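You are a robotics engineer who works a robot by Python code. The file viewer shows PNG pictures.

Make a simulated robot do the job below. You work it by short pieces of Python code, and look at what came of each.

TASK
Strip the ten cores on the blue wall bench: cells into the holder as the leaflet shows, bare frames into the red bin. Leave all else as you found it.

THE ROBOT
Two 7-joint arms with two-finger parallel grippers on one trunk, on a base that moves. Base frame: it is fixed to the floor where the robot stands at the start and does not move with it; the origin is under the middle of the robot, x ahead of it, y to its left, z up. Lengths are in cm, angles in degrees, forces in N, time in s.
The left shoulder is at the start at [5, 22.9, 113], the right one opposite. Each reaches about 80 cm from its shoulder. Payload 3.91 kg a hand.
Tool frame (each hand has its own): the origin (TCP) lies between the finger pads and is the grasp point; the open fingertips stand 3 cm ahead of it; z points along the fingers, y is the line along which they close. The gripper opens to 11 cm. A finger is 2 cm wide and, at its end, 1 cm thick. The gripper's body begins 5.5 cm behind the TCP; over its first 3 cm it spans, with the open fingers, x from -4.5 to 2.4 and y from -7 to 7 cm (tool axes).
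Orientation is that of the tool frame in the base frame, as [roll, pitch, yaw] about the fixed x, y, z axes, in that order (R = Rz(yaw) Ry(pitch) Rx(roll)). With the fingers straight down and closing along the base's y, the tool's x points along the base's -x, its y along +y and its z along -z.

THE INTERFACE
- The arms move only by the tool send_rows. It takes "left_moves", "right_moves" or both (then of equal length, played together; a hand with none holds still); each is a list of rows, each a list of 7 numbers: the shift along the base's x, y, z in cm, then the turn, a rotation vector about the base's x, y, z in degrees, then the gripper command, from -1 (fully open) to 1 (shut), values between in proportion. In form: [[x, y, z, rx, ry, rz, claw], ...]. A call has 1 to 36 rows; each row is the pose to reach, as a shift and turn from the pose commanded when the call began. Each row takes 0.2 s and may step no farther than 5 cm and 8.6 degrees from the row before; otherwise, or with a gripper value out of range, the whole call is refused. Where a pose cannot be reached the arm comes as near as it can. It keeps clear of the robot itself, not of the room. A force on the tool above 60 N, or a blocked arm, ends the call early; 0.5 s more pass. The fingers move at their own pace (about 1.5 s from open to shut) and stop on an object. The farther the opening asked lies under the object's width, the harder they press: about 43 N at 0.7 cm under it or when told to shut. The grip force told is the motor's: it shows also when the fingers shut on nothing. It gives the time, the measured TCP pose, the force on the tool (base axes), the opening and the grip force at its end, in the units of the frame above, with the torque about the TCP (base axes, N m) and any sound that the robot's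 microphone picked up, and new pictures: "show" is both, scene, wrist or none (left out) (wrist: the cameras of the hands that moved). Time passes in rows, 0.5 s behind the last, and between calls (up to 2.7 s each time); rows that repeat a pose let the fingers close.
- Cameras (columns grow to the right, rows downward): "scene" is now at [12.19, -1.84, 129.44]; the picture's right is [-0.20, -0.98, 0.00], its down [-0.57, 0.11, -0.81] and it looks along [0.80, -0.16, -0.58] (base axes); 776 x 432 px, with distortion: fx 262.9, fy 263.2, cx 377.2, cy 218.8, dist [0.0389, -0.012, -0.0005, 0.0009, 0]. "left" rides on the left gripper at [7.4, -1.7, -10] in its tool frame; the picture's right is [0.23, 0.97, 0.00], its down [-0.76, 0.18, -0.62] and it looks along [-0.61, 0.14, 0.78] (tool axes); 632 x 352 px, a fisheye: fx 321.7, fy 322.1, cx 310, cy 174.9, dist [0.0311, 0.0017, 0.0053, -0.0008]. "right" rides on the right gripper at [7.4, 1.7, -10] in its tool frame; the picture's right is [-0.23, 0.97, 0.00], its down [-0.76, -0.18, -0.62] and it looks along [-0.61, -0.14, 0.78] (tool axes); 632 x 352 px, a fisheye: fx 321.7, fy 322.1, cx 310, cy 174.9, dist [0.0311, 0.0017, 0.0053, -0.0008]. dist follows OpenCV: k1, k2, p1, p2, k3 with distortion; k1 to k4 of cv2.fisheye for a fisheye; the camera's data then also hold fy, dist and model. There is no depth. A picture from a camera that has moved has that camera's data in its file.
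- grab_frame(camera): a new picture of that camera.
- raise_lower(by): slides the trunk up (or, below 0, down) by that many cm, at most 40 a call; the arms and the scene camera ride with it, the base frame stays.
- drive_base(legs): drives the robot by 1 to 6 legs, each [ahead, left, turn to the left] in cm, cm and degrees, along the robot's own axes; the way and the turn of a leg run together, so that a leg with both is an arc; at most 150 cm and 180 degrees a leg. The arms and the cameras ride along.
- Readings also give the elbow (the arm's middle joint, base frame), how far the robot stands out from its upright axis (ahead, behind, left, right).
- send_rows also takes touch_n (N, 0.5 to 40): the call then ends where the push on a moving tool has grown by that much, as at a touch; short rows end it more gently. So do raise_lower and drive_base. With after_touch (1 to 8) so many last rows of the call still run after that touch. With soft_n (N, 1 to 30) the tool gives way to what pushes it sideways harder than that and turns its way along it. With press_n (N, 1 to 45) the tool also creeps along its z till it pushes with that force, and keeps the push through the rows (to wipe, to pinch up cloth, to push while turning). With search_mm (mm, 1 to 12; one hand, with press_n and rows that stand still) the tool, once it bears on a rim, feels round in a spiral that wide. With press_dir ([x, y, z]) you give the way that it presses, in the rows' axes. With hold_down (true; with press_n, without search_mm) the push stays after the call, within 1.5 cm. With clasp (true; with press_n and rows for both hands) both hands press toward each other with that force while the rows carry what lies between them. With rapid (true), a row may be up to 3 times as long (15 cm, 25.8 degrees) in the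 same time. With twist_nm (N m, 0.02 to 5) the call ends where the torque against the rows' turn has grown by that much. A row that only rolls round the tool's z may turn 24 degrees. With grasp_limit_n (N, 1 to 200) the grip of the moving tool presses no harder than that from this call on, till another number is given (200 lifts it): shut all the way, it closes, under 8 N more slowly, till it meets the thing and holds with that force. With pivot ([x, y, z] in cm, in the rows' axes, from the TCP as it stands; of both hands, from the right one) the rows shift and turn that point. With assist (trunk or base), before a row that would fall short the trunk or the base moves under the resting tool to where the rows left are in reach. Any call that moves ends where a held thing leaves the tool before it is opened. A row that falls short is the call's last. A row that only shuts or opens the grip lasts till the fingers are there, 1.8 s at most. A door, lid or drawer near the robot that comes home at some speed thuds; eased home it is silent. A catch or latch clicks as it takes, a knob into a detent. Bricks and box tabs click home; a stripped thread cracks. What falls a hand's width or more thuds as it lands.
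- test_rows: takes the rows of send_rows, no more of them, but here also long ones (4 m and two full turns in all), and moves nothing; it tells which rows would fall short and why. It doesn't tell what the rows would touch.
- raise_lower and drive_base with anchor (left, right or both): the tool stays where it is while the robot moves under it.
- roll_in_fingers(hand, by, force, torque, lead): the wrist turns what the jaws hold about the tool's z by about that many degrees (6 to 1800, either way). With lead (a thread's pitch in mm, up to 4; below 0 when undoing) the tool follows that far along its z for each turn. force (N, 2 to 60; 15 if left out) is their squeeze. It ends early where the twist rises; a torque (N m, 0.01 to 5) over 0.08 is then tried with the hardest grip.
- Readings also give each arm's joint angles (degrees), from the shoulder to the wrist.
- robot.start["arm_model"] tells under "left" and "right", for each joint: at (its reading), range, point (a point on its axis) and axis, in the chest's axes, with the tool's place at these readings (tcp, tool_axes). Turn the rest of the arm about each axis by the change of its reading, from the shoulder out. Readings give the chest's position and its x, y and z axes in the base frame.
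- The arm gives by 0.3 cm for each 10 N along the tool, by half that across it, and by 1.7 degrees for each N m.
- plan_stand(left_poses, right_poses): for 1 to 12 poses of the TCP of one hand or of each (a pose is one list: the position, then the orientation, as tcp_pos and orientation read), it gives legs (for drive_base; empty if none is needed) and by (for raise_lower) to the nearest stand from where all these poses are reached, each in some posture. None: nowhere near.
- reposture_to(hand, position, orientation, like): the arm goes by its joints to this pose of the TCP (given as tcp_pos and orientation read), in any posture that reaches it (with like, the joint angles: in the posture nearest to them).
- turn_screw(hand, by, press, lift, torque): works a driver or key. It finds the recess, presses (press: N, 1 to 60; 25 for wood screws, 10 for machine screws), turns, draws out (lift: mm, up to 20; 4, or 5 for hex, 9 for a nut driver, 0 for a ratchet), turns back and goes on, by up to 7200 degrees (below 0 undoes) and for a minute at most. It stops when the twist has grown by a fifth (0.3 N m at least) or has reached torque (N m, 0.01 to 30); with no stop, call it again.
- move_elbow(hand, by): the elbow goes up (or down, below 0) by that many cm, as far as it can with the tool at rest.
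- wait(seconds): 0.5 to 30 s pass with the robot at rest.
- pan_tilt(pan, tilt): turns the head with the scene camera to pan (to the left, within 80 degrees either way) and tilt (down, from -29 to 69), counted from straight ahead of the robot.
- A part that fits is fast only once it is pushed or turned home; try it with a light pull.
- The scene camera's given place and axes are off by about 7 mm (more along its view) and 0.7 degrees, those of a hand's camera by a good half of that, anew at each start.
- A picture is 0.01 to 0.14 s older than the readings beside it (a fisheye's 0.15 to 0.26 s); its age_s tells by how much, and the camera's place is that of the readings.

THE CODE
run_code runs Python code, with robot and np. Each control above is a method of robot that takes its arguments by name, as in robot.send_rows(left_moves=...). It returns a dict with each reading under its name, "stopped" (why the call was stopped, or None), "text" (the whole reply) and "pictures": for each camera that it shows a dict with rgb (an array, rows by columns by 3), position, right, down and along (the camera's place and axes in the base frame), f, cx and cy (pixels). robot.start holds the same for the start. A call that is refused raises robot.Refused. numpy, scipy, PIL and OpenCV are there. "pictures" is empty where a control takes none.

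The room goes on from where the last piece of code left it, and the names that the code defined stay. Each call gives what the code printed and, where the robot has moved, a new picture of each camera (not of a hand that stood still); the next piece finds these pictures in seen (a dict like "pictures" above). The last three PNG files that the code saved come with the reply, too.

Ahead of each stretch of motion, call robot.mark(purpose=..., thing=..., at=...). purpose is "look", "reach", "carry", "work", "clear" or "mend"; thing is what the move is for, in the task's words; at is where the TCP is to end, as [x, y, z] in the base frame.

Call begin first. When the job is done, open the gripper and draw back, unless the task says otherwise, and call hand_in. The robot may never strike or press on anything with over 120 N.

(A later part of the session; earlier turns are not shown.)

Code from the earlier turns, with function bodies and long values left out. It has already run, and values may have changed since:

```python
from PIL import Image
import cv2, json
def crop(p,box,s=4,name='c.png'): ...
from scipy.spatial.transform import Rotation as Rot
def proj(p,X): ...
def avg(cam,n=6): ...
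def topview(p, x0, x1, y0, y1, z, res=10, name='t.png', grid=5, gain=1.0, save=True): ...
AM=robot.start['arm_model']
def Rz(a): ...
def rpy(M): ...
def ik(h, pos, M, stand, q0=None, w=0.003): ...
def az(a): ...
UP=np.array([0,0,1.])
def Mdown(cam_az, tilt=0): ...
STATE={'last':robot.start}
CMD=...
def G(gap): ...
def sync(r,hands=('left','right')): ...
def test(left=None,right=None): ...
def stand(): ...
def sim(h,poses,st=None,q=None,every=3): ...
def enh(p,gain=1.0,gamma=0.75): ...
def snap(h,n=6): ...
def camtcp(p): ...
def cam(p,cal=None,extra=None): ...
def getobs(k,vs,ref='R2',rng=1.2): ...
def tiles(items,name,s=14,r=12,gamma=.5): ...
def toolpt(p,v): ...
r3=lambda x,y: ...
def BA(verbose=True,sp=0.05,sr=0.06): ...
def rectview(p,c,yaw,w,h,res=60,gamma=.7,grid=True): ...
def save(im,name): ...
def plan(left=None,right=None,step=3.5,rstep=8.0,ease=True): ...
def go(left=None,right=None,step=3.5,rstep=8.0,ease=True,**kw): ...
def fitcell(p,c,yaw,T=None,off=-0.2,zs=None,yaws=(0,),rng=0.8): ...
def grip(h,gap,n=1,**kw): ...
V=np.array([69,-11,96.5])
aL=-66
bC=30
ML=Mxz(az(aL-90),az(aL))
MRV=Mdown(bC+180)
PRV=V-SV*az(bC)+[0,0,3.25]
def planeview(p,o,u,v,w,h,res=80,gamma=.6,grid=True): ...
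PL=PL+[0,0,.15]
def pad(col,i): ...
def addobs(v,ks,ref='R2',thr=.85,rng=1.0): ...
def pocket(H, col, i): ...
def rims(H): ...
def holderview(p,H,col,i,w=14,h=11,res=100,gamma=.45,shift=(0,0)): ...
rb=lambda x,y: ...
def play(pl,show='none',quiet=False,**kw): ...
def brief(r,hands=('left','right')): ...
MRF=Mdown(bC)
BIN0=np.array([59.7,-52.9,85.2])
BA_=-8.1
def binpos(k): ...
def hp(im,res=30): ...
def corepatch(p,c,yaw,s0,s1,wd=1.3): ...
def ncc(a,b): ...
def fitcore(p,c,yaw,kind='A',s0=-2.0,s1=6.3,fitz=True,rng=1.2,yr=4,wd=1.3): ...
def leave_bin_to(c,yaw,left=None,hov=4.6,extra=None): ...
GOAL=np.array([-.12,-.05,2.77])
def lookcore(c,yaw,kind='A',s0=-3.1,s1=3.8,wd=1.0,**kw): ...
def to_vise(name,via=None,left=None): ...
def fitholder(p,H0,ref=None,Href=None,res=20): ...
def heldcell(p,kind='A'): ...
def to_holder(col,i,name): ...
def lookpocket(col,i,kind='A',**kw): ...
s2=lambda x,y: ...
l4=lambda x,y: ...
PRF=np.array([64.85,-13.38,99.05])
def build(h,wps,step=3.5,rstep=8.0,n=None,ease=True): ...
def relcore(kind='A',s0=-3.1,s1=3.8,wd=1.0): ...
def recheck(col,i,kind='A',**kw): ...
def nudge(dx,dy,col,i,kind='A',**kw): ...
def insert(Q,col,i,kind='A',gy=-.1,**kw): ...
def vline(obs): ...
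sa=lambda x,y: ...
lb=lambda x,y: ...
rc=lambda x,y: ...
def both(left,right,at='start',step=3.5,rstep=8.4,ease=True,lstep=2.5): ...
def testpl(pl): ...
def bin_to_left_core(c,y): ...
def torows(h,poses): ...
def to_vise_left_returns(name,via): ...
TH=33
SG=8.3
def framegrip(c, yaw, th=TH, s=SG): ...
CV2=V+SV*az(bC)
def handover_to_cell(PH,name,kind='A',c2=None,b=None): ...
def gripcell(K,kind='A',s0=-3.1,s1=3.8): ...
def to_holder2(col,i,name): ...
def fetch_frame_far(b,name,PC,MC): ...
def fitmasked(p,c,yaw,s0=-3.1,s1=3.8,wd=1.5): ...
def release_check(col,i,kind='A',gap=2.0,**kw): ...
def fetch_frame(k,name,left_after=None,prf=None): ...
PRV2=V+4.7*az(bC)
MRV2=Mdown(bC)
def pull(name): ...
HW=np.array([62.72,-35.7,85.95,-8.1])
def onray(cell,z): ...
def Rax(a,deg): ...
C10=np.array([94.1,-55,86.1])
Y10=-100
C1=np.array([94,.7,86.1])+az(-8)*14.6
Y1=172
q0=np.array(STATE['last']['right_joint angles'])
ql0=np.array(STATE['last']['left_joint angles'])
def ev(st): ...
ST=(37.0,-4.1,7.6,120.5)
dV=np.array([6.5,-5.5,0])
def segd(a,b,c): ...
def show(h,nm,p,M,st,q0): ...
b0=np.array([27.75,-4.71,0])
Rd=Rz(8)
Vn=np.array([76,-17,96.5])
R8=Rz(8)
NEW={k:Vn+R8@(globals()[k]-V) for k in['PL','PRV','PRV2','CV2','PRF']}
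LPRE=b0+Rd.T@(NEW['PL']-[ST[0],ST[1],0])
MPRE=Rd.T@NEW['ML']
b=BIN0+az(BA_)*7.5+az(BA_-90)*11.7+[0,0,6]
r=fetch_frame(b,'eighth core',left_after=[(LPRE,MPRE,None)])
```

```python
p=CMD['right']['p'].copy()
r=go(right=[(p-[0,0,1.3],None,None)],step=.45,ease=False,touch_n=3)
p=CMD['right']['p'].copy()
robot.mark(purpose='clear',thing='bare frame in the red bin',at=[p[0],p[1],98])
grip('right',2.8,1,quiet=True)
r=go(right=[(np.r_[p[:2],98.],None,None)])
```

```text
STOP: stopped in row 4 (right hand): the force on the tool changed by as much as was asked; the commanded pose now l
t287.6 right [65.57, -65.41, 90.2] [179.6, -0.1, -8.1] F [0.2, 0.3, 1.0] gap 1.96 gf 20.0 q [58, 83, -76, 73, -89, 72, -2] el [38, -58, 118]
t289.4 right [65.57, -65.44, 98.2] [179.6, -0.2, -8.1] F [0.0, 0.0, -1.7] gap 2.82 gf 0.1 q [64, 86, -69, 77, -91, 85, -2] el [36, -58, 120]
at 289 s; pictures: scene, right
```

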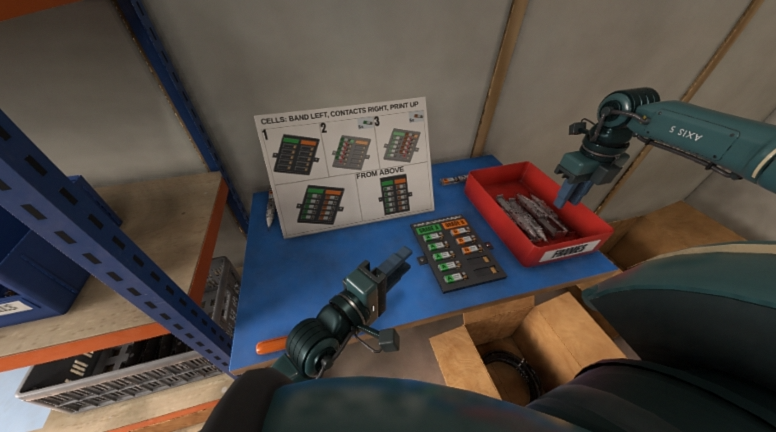

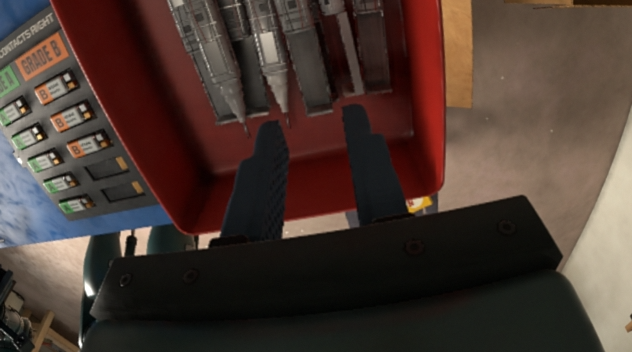

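```python
S_old=avg('scene',10); S_old['hand']='scene'; L_old=snap('left',6)
brief(STATE['last'],['left']); print(STATE['last']['chest position'])
robot.mark(purpose='reach',thing='ninth core, behind the bin',at=[82,-59,98])
r=robot.drive_base(legs=[[10,0,8]]); sync(r); brief(r); print(r['robot x, y, heading'],r['chest position'],r['stands out'])
```

```text
t289.4 left [63.75, -21.54, 96.66] [-90.2, -0.2, -155.7] F [0.7, -0.7, 1.0] gap 3.4 gf 0.0 q [13, 9, -58, 105, -146, 15, -107] el [41, 21, 91]
[28.01, -4.59, 120.83]
t291.0 left [75.73, -15.76, 96.65] [-90.0, -0.1, -147.6] F [0.2, 0.3, 0.7] gap 3.4 gf 0.2 q [13, 9, -58, 105, -146, 15, -107] el [47, 24, 91]
t291.0 right [83.46, -58.92, 98.13] [179.6, 0.0, -0.2] F [-0.6, -0.7, -0.3] gap 2.82 gf 0.1 q [64, 86, -69, 77, -91, 85, -2] el [54, -56, 120]
[37.93, -3.83, 7.9] [37.88, -3.8, 120.89] [47.6, 29.5, 32.1, 66.6]
at 291 s; pictures: scene, right, left
```

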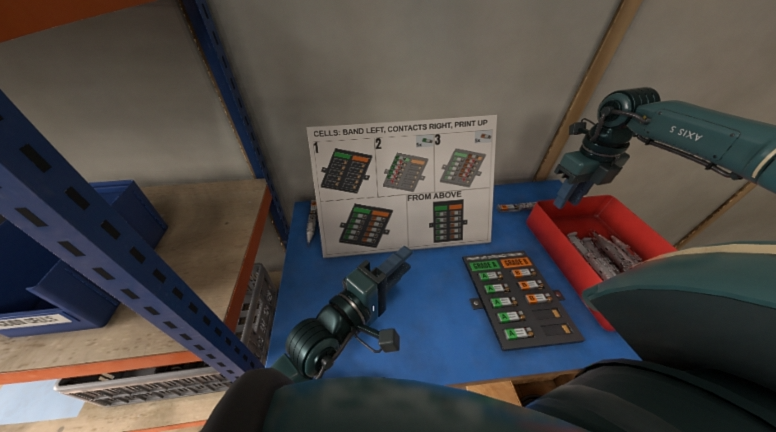

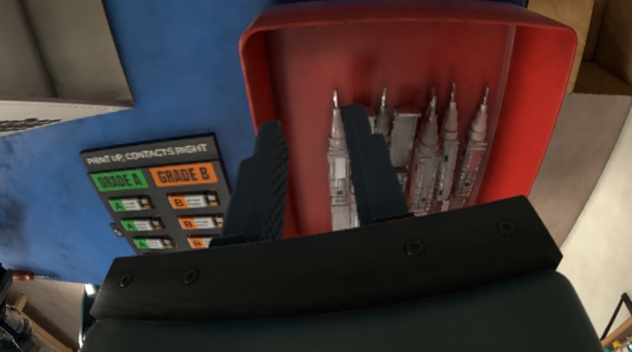

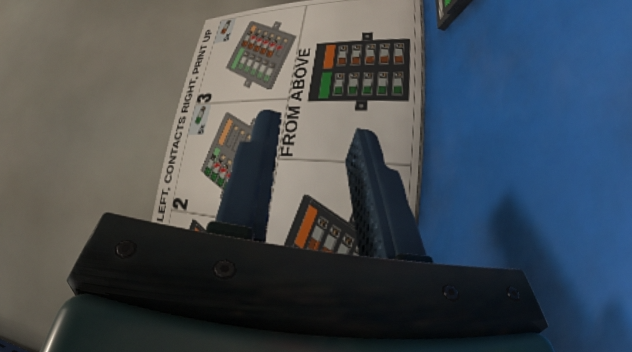

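```python
S2=avg('scene',12); S2['hand']='scene'; R2=snap('right',8)
a=topview(cam(enh(S2)),55,112,-82,-25,85.9,res=16,save=False); b=topview(cam(enh(S_old)),55,112,-82,-25,85.9,res=16,save=False)
save(np.hstack([a,b]),'a.png')
save(topview(cam(enh(R2)),55,100,-75,-20,85.0,res=20,save=False),'b.png')
crop(enh(S2),(470,110,600,250),8,'c.png')
```

```text
at 291 s; pictures: a.png, b.png, c.png
```

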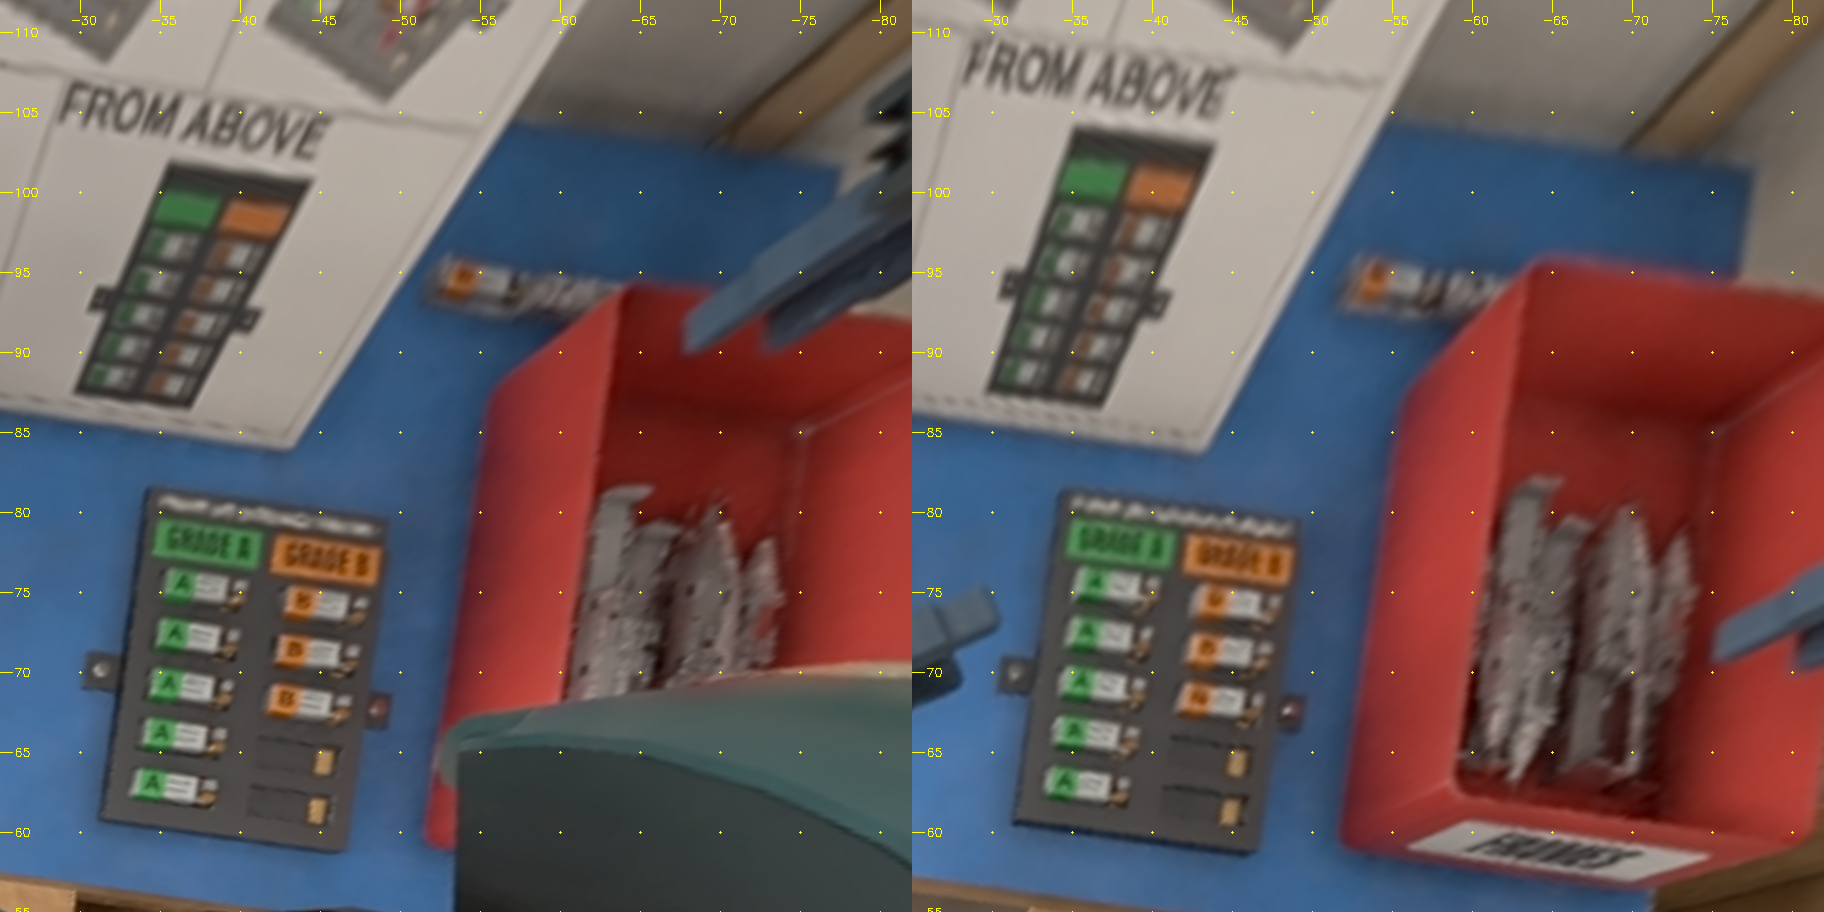

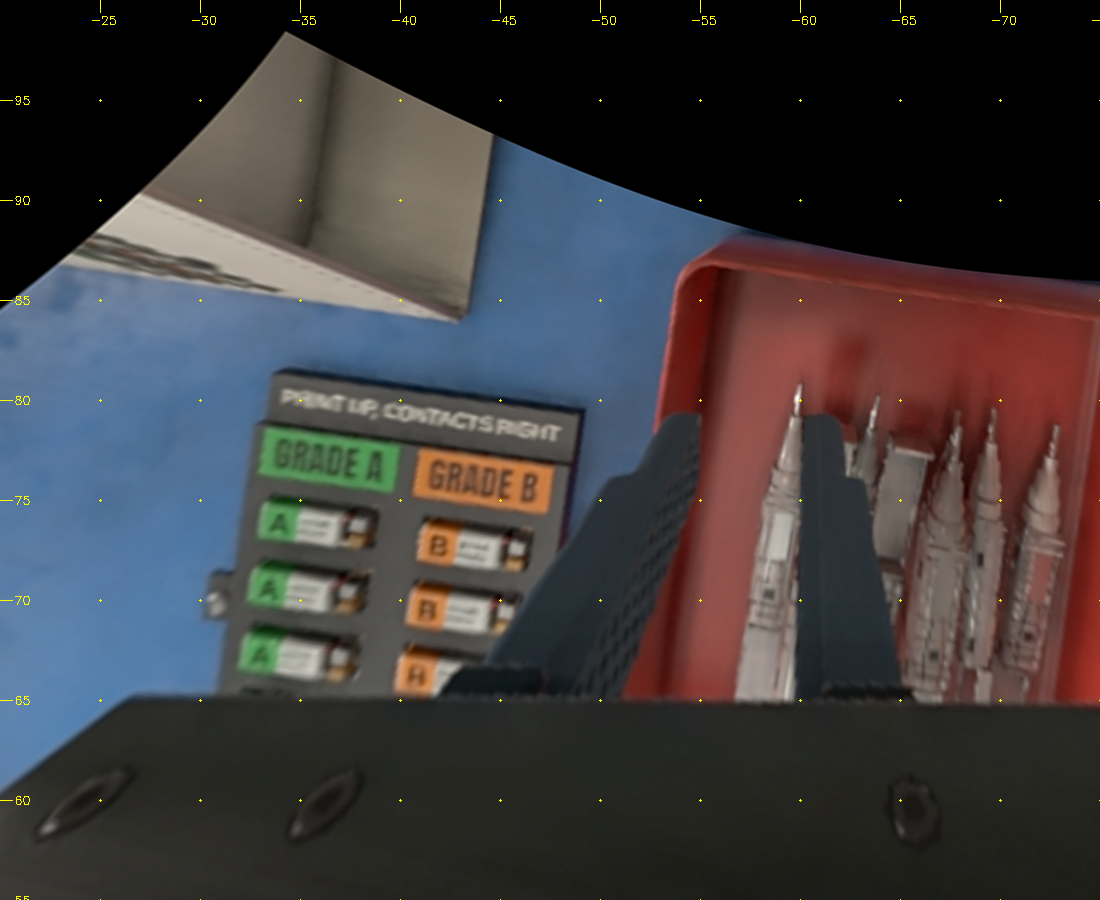

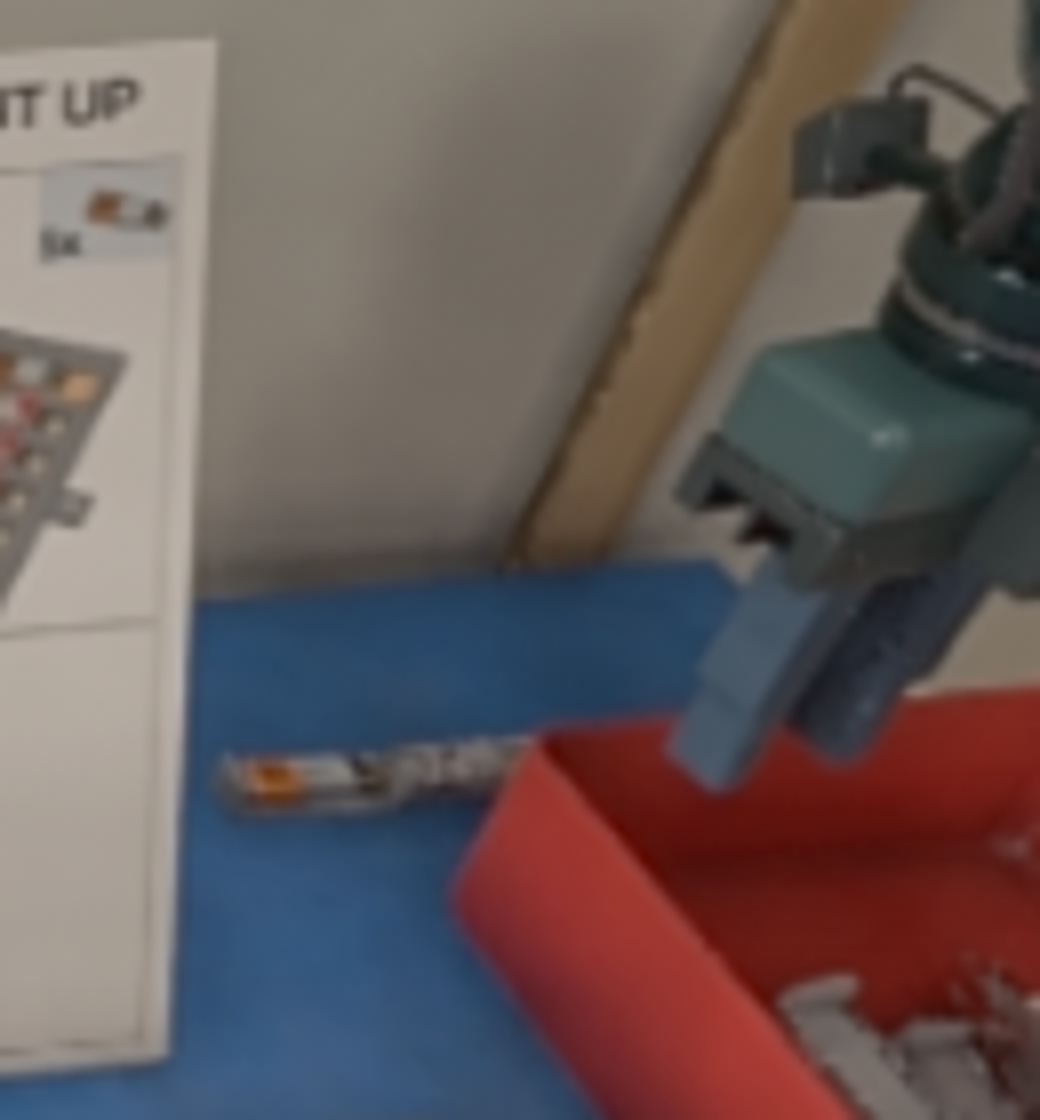

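```python
def overlay(p,box,s,lines,name,gamma=.65):
    q=cam(p); im=np.array(Image.fromarray(enh(p,1,gamma)['rgb']).crop(box).resize(((box[2]-box[0])*s,(box[3]-box[1])*s),Image.BICUBIC))
    for pts,col in lines:
        uv=((proj(q,np.array(pts,float))-[box[0],box[1]]+.5)*s).astype(int)
        if len(uv)==1: cv2.circle(im,tuple(uv[0].tolist()),4,col,-1)
        else: cv2.polylines(im,[uv],False,col,1)
    if name: save(im,name)
    return im
def boxlines(o,A,ext,col):
    L=[]
    for k in range(3):
        i,j=[m for m in range(3) if m!=k]
        for a in ext[i]:
            for b in ext[j]:
                L.append(([o+A[i]*a+A[j]*b+A[k]*c for c in ext[k]],col))
    return L
def camb(h,t,M,ext=((-1.6,1.6),(-1.3,1.3),(-2.8,0))):
    s=1 if h=='right' else -1
    A=np.array([[-0.2280*s,0.9737,0],[-0.7620,-0.1784*s,-0.6225],[-0.6061,-0.1419*s,0.7825]])@M.T
    return t+M@[7.4,1.7*s,-10],A,ext
ims=[]
for h,box in(('right',(545,95,645,215)),('left',(325,245,425,365))):
    t,M=CMD[h]['p'],CMD[h]['M']; o,A,e=camb(h,t,M)
    L=boxlines(o,A,e,(255,255,0))+[([o],(255,0,255)),([t],(255,0,255)),([t+3*M[:,2]],(255,0,0))]+boxlines(t,M.T,((-4.5,2.4),(-5.4,5.4),(-8.5,-5.5)),(0,255,255))
    ims.append(overlay(S2,box,9,L,None))
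save(np.hstack(ims),'a.png')
LE=[[84.3,-43.5,85],[98.4,-45.4,111.6],[104.1,-4.3,111.5],[90.1,-2.4,85],[84.3,-43.5,85]]
overlay(S2,(280,100,520,270),6,[(np.vstack([np.linspace(LE[i],LE[i+1],10) for i in range(4)]),(255,0,0))],'b.png')
overlay(R2,(0,0,260,200),5,[(np.vstack([np.linspace(LE[i],LE[i+1],30) for i in (0,3)]),(255,0,0))],'c.png')
```

```text
at 291 s; pictures: a.png, b.png, c.png
```

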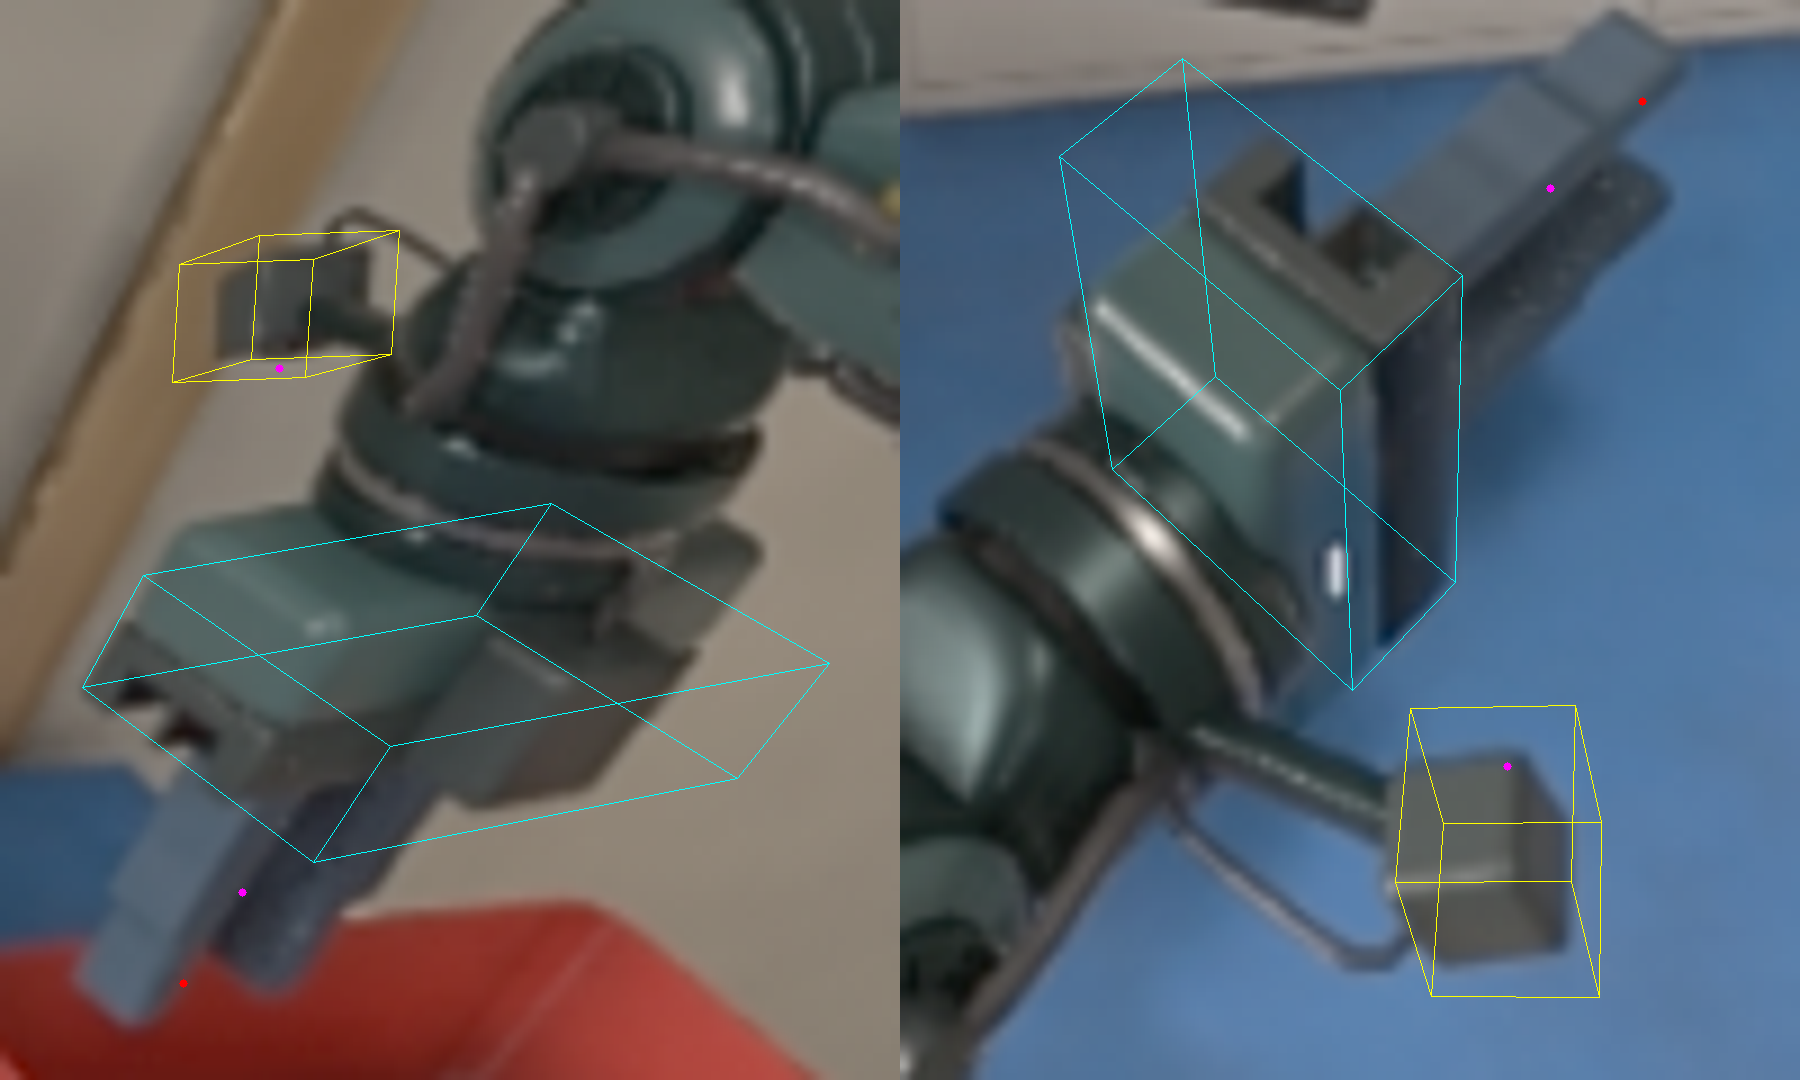

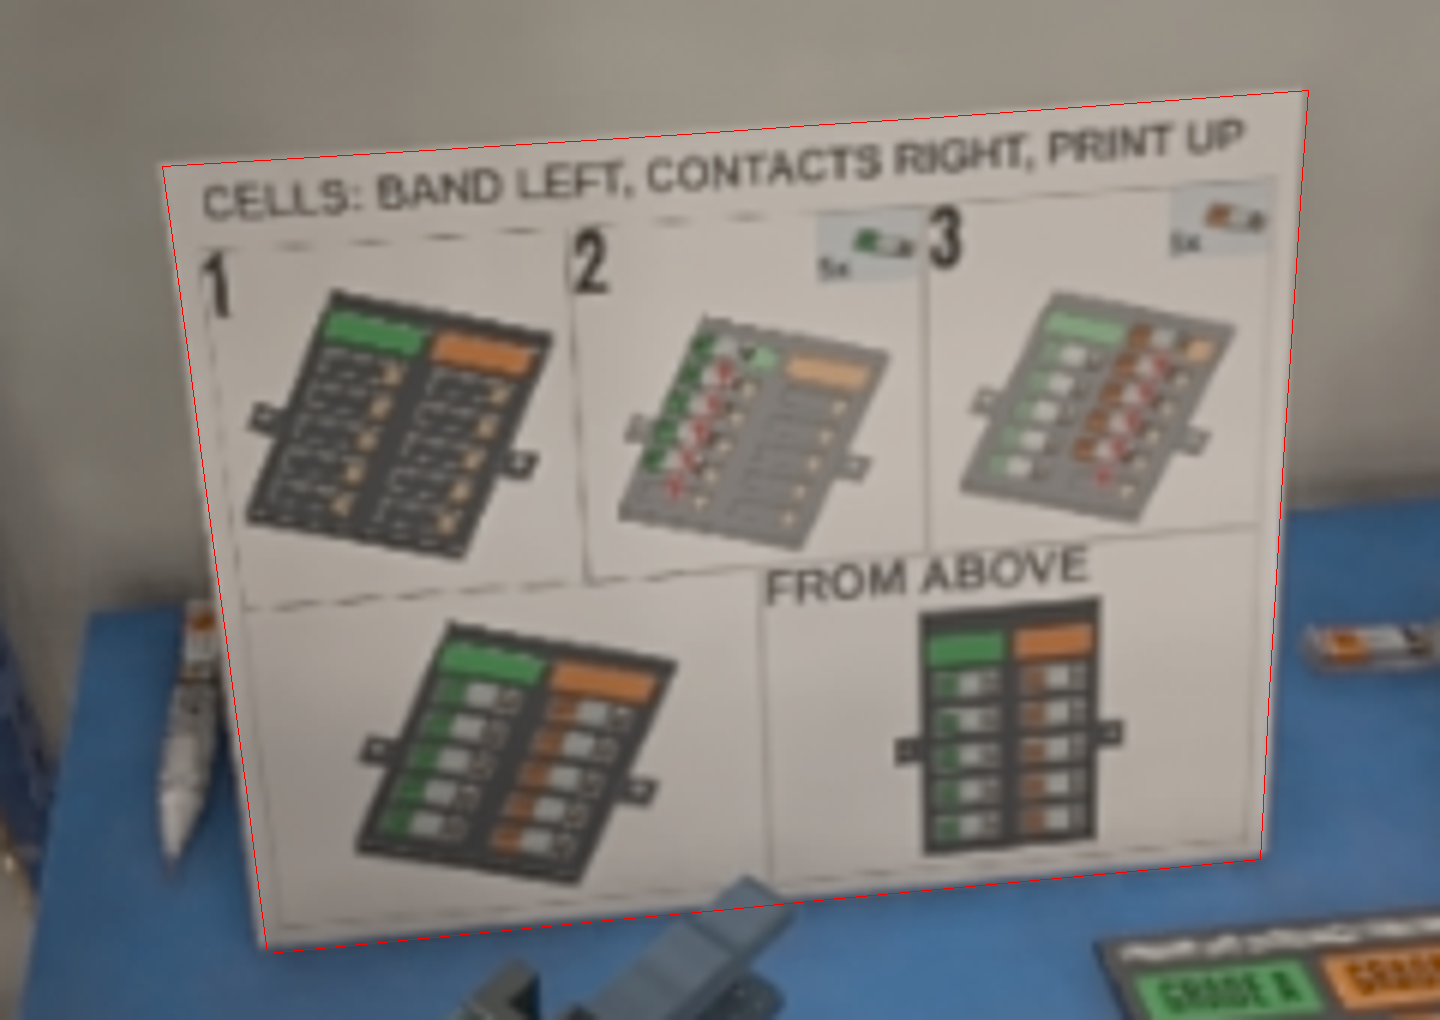

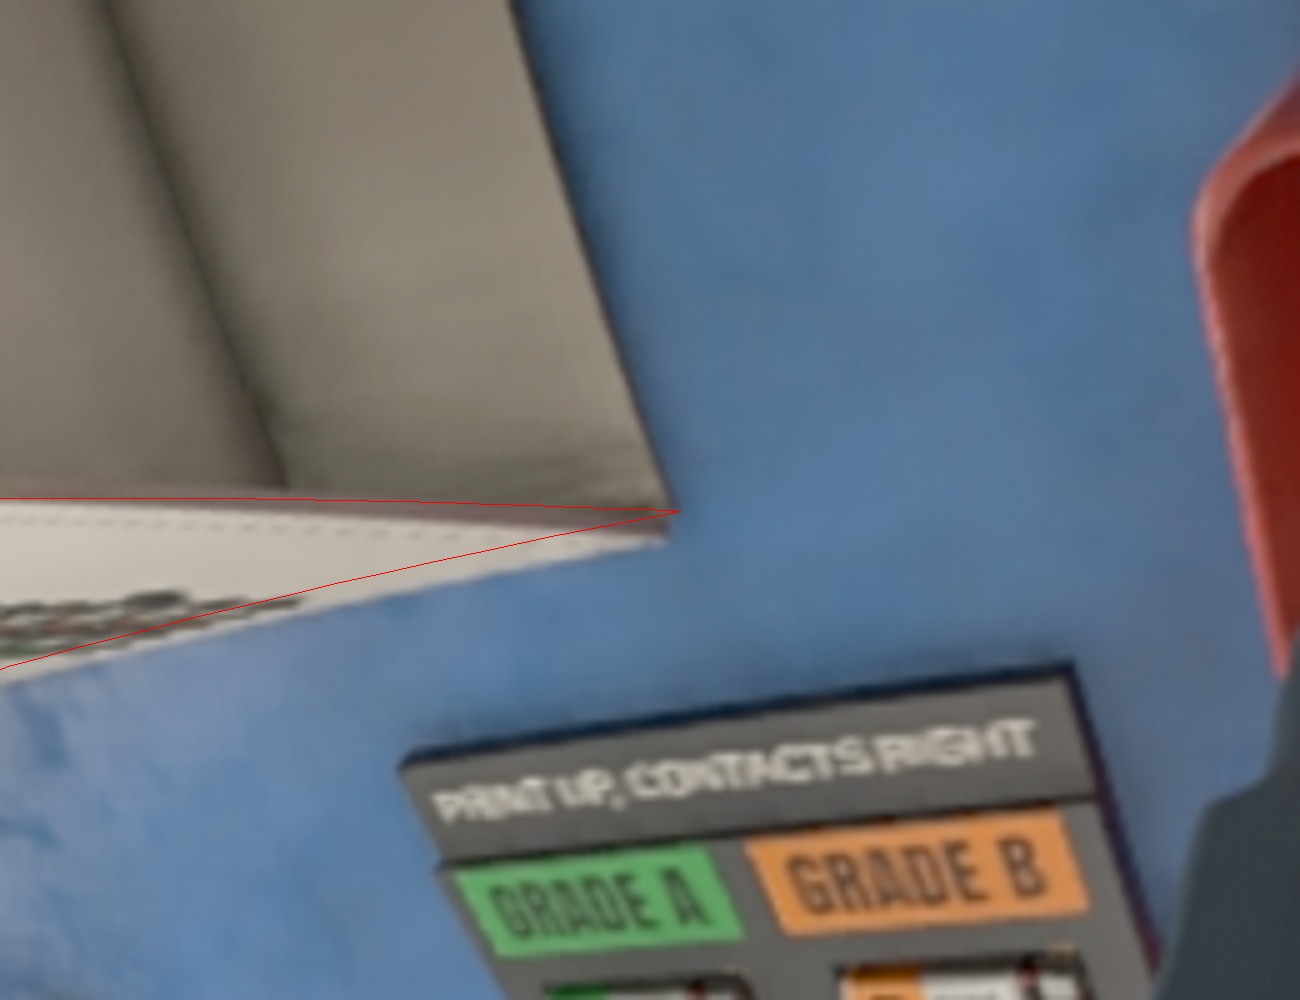

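```python
globals().update(NEW)
def boxpts(o,A,ext,n=5):
    g=np.stack(np.meshgrid(*[np.linspace(a,b,n) for a,b in ext]),-1).reshape(-1,3); return o+g@A
def handpts(h,t,M,gap=2.8):
    o,A,e=camb(h,t,M,((-1.2,1.2),(-1.2,1.2),(-2.7,-.2))); d={'cam':boxpts(o,A,e,4)}
    d['body']=boxpts(t,M.T,((-2.4,2.4),(-5.5,5.5),(-9.5,-5.5)),7); d['motor']=boxpts(t,M.T,((-4.5,-2.),(-2.5,2.5),(-12,-5.5)),5)
    d['fing']=np.vstack([boxpts(t,M.T,((-1,1),(s*gap/2,s*(gap/2+1)),(0,3)),3) for s in(1,-1)]+[boxpts(t,M.T,((-1,1),(s*gap/2,s*(gap/2+1.7)),(-5.5,1)),4) for s in(1,-1)])
    a=np.linspace(0,2*np.pi,16); d['wrist']=np.vstack([t+np.c_[4.6*np.cos(a),4.6*np.sin(a),a*0+z]@M.T for z in(-11,-14,-17,-20,-23)])
    return d
def dbox(X,o,A,ext):
    c=(X-o)@np.array(A).T; lo,hi=np.array(ext).T; out=np.maximum(np.maximum(lo-c,c-hi),0); d=np.linalg.norm(out,axis=1)
    return np.where(d>0,d,-np.min(np.minimum(c-lo,hi-c),axis=1))
LEa=np.array(LE,float); lu=LEa[3]-LEa[0]; lw=np.linalg.norm(lu); lu/=lw; lv=(LEa[1]+LEa[2]-LEa[0]-LEa[3])/2; lv-=lu*(lv@lu); lh=np.linalg.norm(lv); lv/=lh; ln=np.cross(lu,lv)
BA3=np.array([az(BA_),az(BA_-90),UP])
OBS={'leaflet':(LEa[0],[lu,lv,ln],((0,lw),(0,lh),(-.3,.4))),'foot':(LEa[0],[lu,az(-8),UP],((0,lw),(0,15),(0,.4))),
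 'binfar':(BIN0,BA3,((28.5,30),(-.5,20.2),(0,6.9))),'binleft':(BIN0,BA3,((-.5,30),(-.7,.5),(0,6.9))),'binright':(BIN0,BA3,((-.5,30),(19.2,20.4),(0,6.9))),'binnear':(BIN0,BA3,((-.7,.5),(-.5,20.2),(0,6.9))),
 'wall':(np.array([105.5,-57,0]),BA3,((0,10),(-200,200),(0,250))),'post':(np.zeros(3),np.eye(3),((70,73.8),(14.1,18.5),(0,250))),'deck':(np.array([82,13.5,0]),BA3,((-12,40),(-60,0),(88,93.5))),'bench':(np.array([62,-5,0]),BA3,((0,52),(-15,73),(80,84.95)))}
def clear(h,poses,extra=None,lim=4,skip=()):
    res={}
    for i,(p,M,g) in enumerate(poses):
        d=handpts(h,p,M,min((1-g)*5.5,11) if g<.95 else 1.8)
        if extra: d['core']=extra(p,M)
        for k,X in d.items():
            for o,v in OBS.items():
                if o in skip: continue
                m=dbox(X,*v).min()
                if m<res.get((k,o),(lim,))[0]: res[(k,o)]=(round(m,1),i)
    print({k[0]+'-'+k[1]:(float(v[0]),v[1]) for k,v in res.items()},'rows',len(poses))
C10=np.array([94.1,-54.9,86.1]); Y10=-98
hv=C10+[0,0,4.6]
w=[([91,-61,97.5],Mdown(58),None),(hv+az(Y10)*3.2+[0,0,2.2],Mdown(Y10+180),G(2.8)),(hv,None,None)]
P_=plan(right=w,rstep=8.4); clear('right',P_['right']); clear('right',[(C10+[0,0,2.6],Mdown(82),G(2.4))]); testpl(P_); sim('right',P_['right']);
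```

```text
{'fing-binfar': (0.7, 8), 'fing-binleft': (1.1, 8), 'cam-leaflet': (2.0, 12), 'fing-bench': (2.7, 14)} rows 15
{'cam-leaflet': (2.8, 0), 'body-binfar': (2.1, 0), 'body-binleft': (2.1, 0), 'motor-binfar': (2.8, 0), 'motor-binleft': (2.8, 0), 'fing-binfar': (2.0, 0), 'fing-binleft': (1.9, 0), 'fing-bench': (0.7, 0)} rows 1
every row is in reach
0 [ 83.98 -59.06  98.09] [ 64.  86. -69.  76. -91.  85.  -6.] err 0.00 elbow [ 54.21 -55.73 119.74]
3 [ 87.13 -59.93  97.82] [ 67.  79. -68.  65. -94.  87. -35.] err 0.00 elbow [ 57.58 -54.51 118.47]
6 [ 90.28 -60.8   97.56] [ 71.  71. -69.  52. -97.  88. -65.] err 0.00 elbow [ 61.38 -52.58 117.6 ]
9 [ 93.08 -58.71  93.9 ] [ 69.  63. -70.  44. -97.  84. -89.] err 0.00 elbow [ 64.36 -50.36 116.03]
12 [ 94.08 -55.02  90.79] [ 66.  61. -71.  48. -97.  81. -89.] err 0.00 elbow [ 64.92 -49.63 114.73]
14 [ 94.1 -54.9  90.7] [ 66.  61. -71.  48. -97.  81. -88.] err 0.00 elbow [ 64.93 -49.62 114.69]
at 291 s; pictures: scene
```

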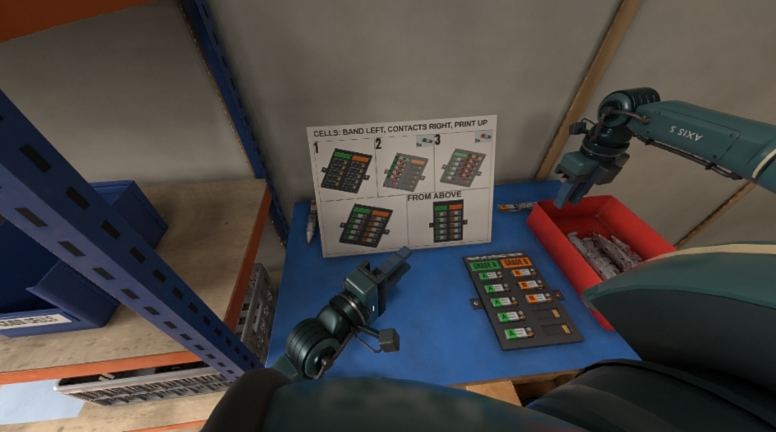

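```python
w=[([93.7,-60.3,97.6],Mdown(70),None),(hv+az(Y10)*2.6+[.5,0,1.8],Mdown(Y10+180),G(2.8)),(hv,None,None)]
P_=plan(right=w,rstep=8.4); clear('right',P_['right']); testpl(P_)
robot.mark(purpose='reach',thing='ninth core, by its orange cell',at=(C10+[0,0,2.6]).tolist())
r=play(P_)
K=lookcore(C10,Y10,'B')
```

```text
{'fing-binfar': (1.5, 11), 'fing-binleft': (1.5, 11), 'cam-leaflet': (2.0, 13), 'fing-bench': (2.7, 14)} rows 15
every row is in reach
t294.3 right [94.31, -54.74, 90.53] [-179.9, 0.0, 82.1] F [-0.1, -0.1, -0.2] gap 2.82 gf 0.0 q [65, 60, -68, 47, -99, 81, -89] el [65, -49, 114]
core [ 93.89 -54.91  85.98] yaw -99.73 score 0.90 tool [ 0.02 -0.26  4.64] dyaw -1.75 cmd [ 94.14 -54.87  90.67]
at 294 s; pictures: scene, right, a.png
```

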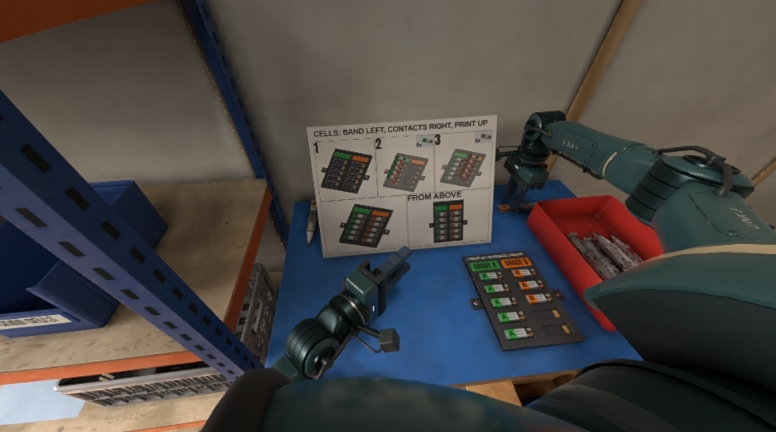

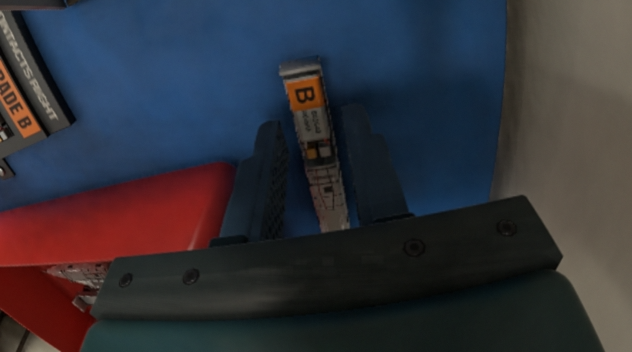

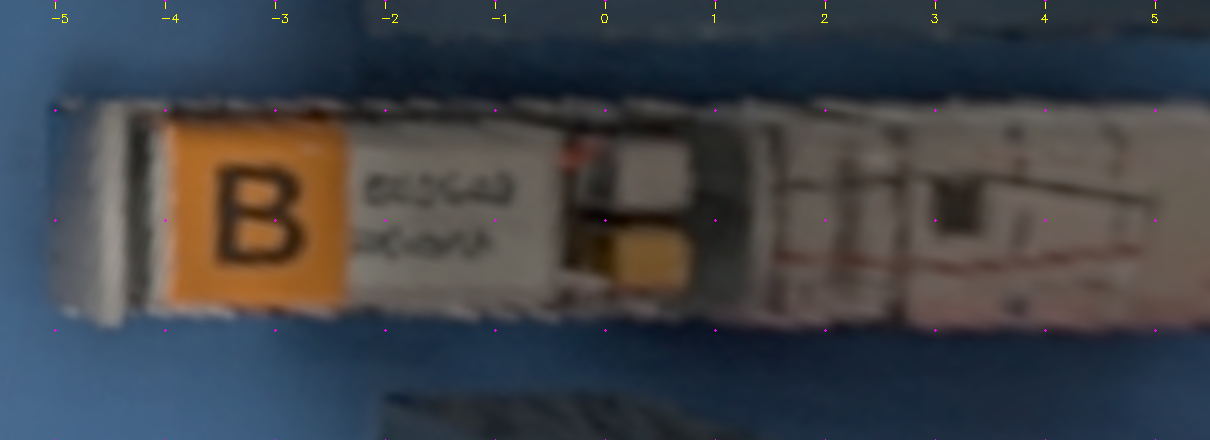

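```python
ok=gripcell(K,'B'); print(ok)
def corepts(p,M): return boxpts(p,M.T,((-14.8,2.5),(-1,1),(2.6,4.1)),8)
p=CMD['right']['p'].copy()
w=[(p+[0,-.3,1.6],None,None),(p+[-.3,-3.8,8],None,None),([90,-59.5,100],None,None),([81,-56,100.5],Mdown(74),None),([78,-38,100],Mdown(52),None),(PRV2+az(aL)*4.2,MRV2,None),(PRV2,None,None)]
P_=plan(right=w,left=[(PL,ML,None)]); clear('right',P_['right'],corepts); testpl(P_); print(CMD['left']['p'],PL)
```

```text
before closing [-0.13  0.24  2.92] 0.91
t296.8 right [94.41, -54.66, 88.77] [-180.0, -0.1, 80.4] F [-0.8, -0.6, -0.1] gap 1.57 gf 18.8 q [63, 59, -68, 45, -98, 79, -88] el [66, -49, 114]
gripped (array([-0.09, -0.04,  2.76]), np.float64(0.886865496635437))
True
{'cam-leaflet': (2.3, 1), 'body-binfar': (4.0, 0), 'body-binleft': (4.0, 0), 'fing-binfar': (2.0, 1), 'fing-binleft': (2.0, 1), 'fing-bench': (2.6, 0), 'core-binfar': (2.8, 3), 'core-binleft': (3.0, 3), 'core-bench': (1.5, 0), 'core-binright': (3.9, 3)} rows 23
every row is in reach
[ 75.73 -15.76  96.65] [ 75.26 -15.81  96.65]
at 297 s; pictures: scene, right
```

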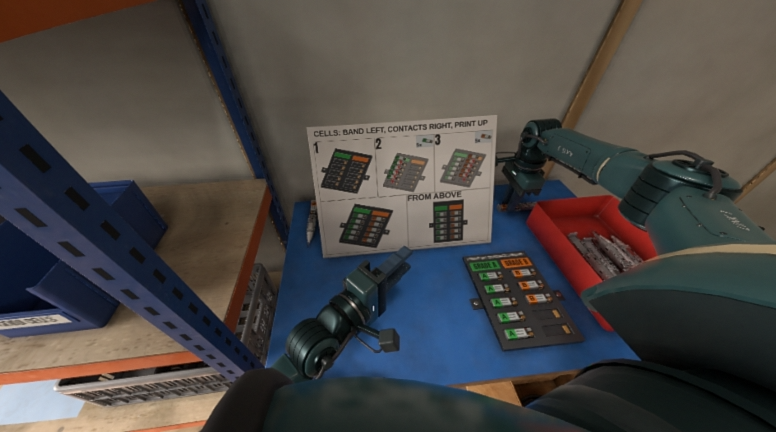

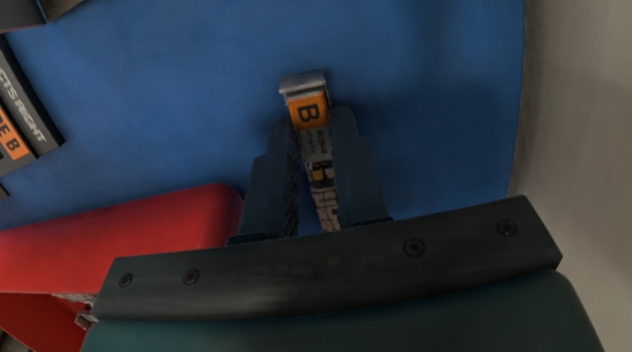

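```python
d=CMD['left']['p']-PL
for k in['V','PL','PRV','PRV2','CV2','PRF']: globals()[k]=globals()[k]+d
w[-2:]=[(PRV2+az(aL)*4.2,MRV2,None),(PRV2,None,None)]
robot.mark(purpose='carry',thing='ninth core, to the left hand',at=PRV2.tolist())
r=go(right=w)
Lp=snap('left',6); crop(enh(Lp),(160,30,480,260),4,'a.png'); print(heldcell(snap('right',6),'B'))
```

```text
t301.5 right [80.3, -14.03, 99.59] [-179.7, -0.1, 38.1] F [0.1, -0.4, -0.8] gap 1.56 gf 21.4 q [72, 43, -73, 115, -100, 100, 38] el [71, -43, 114]
(array([-0.07, -0.04,  2.74]), np.float64(0.8439878225326538))
at 302 s; pictures: scene, right, a.png
```

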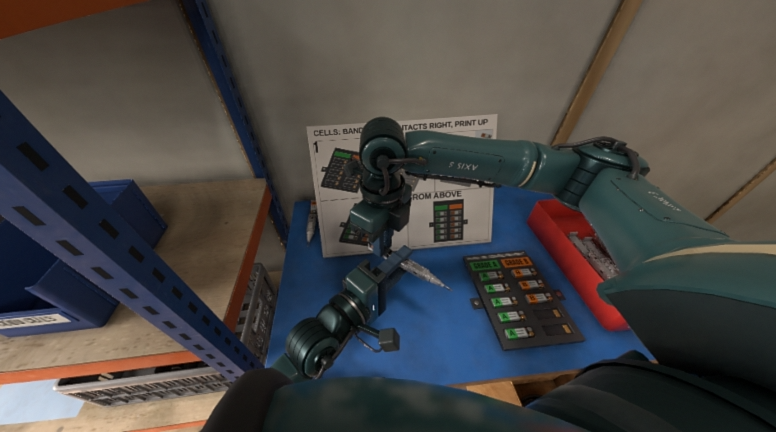

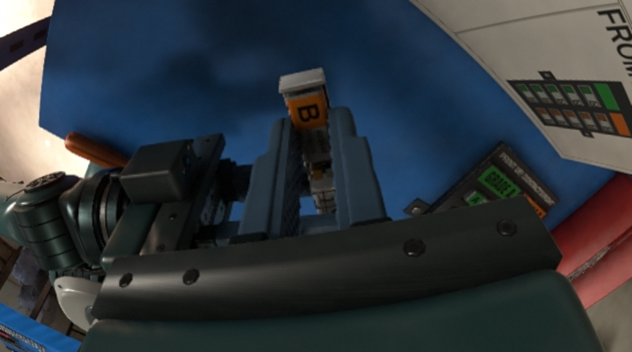

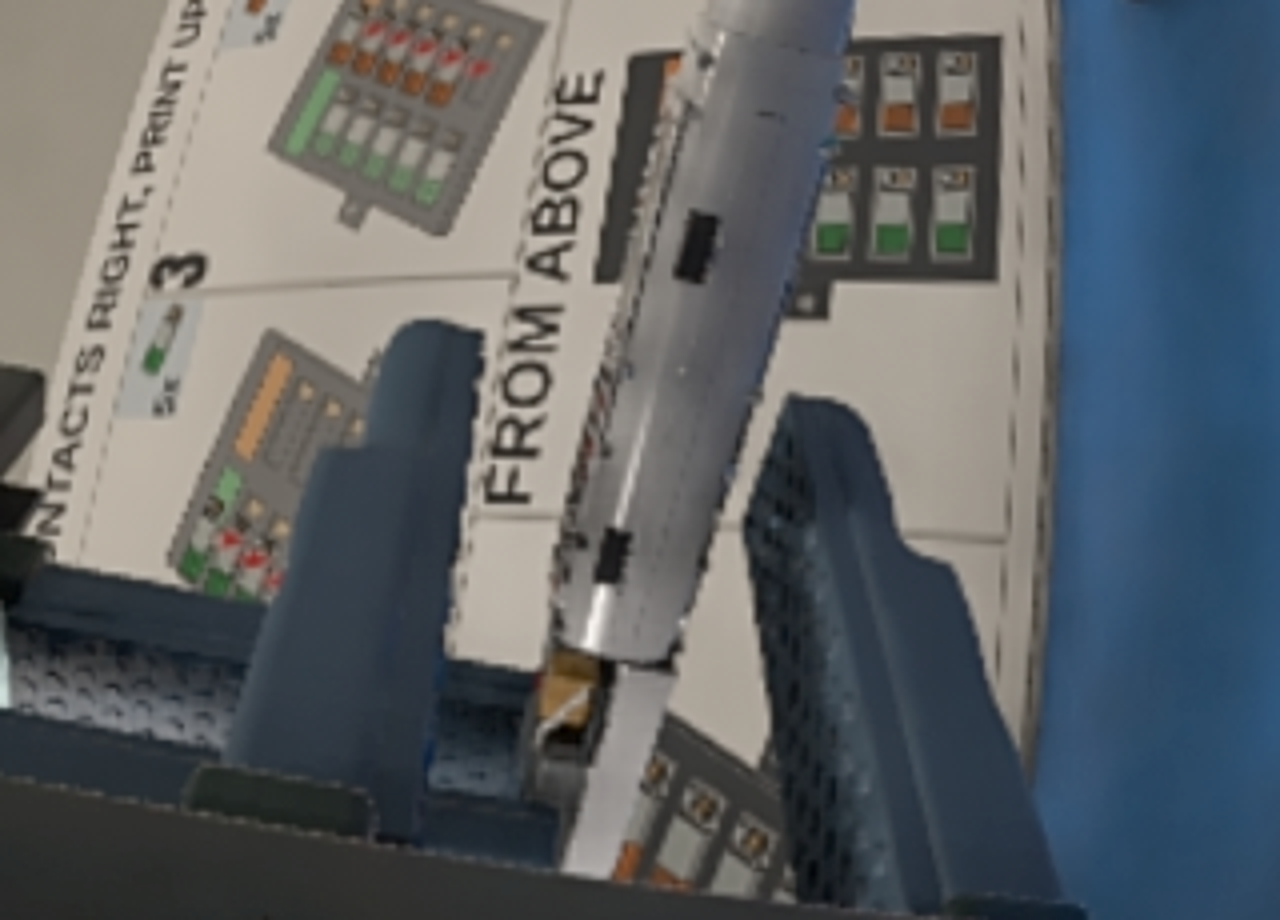

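```python
t,M=camtcp(Lp); Vl=t+M@[0,0,1.4]; ax=az(bC+180); lat=az(bC+90)
L=[]
for s in(-4.7,-1.3,-1,1,5.5): L.append(([Vl+ax*s+lat*1+[0,0,z] for z in(-.7,.7)],(255,255,0) if abs(s)!=1 else (255,0,255)))
for z in(-.7,.7): L.append(([Vl+ax*s+lat*1+[0,0,z] for s in np.linspace(-5,6,12)],(0,255,0)))
overlay(Lp,(200,10,460,260),5,L,'a.png');
```

```text
at 302 s; pictures: a.png
```

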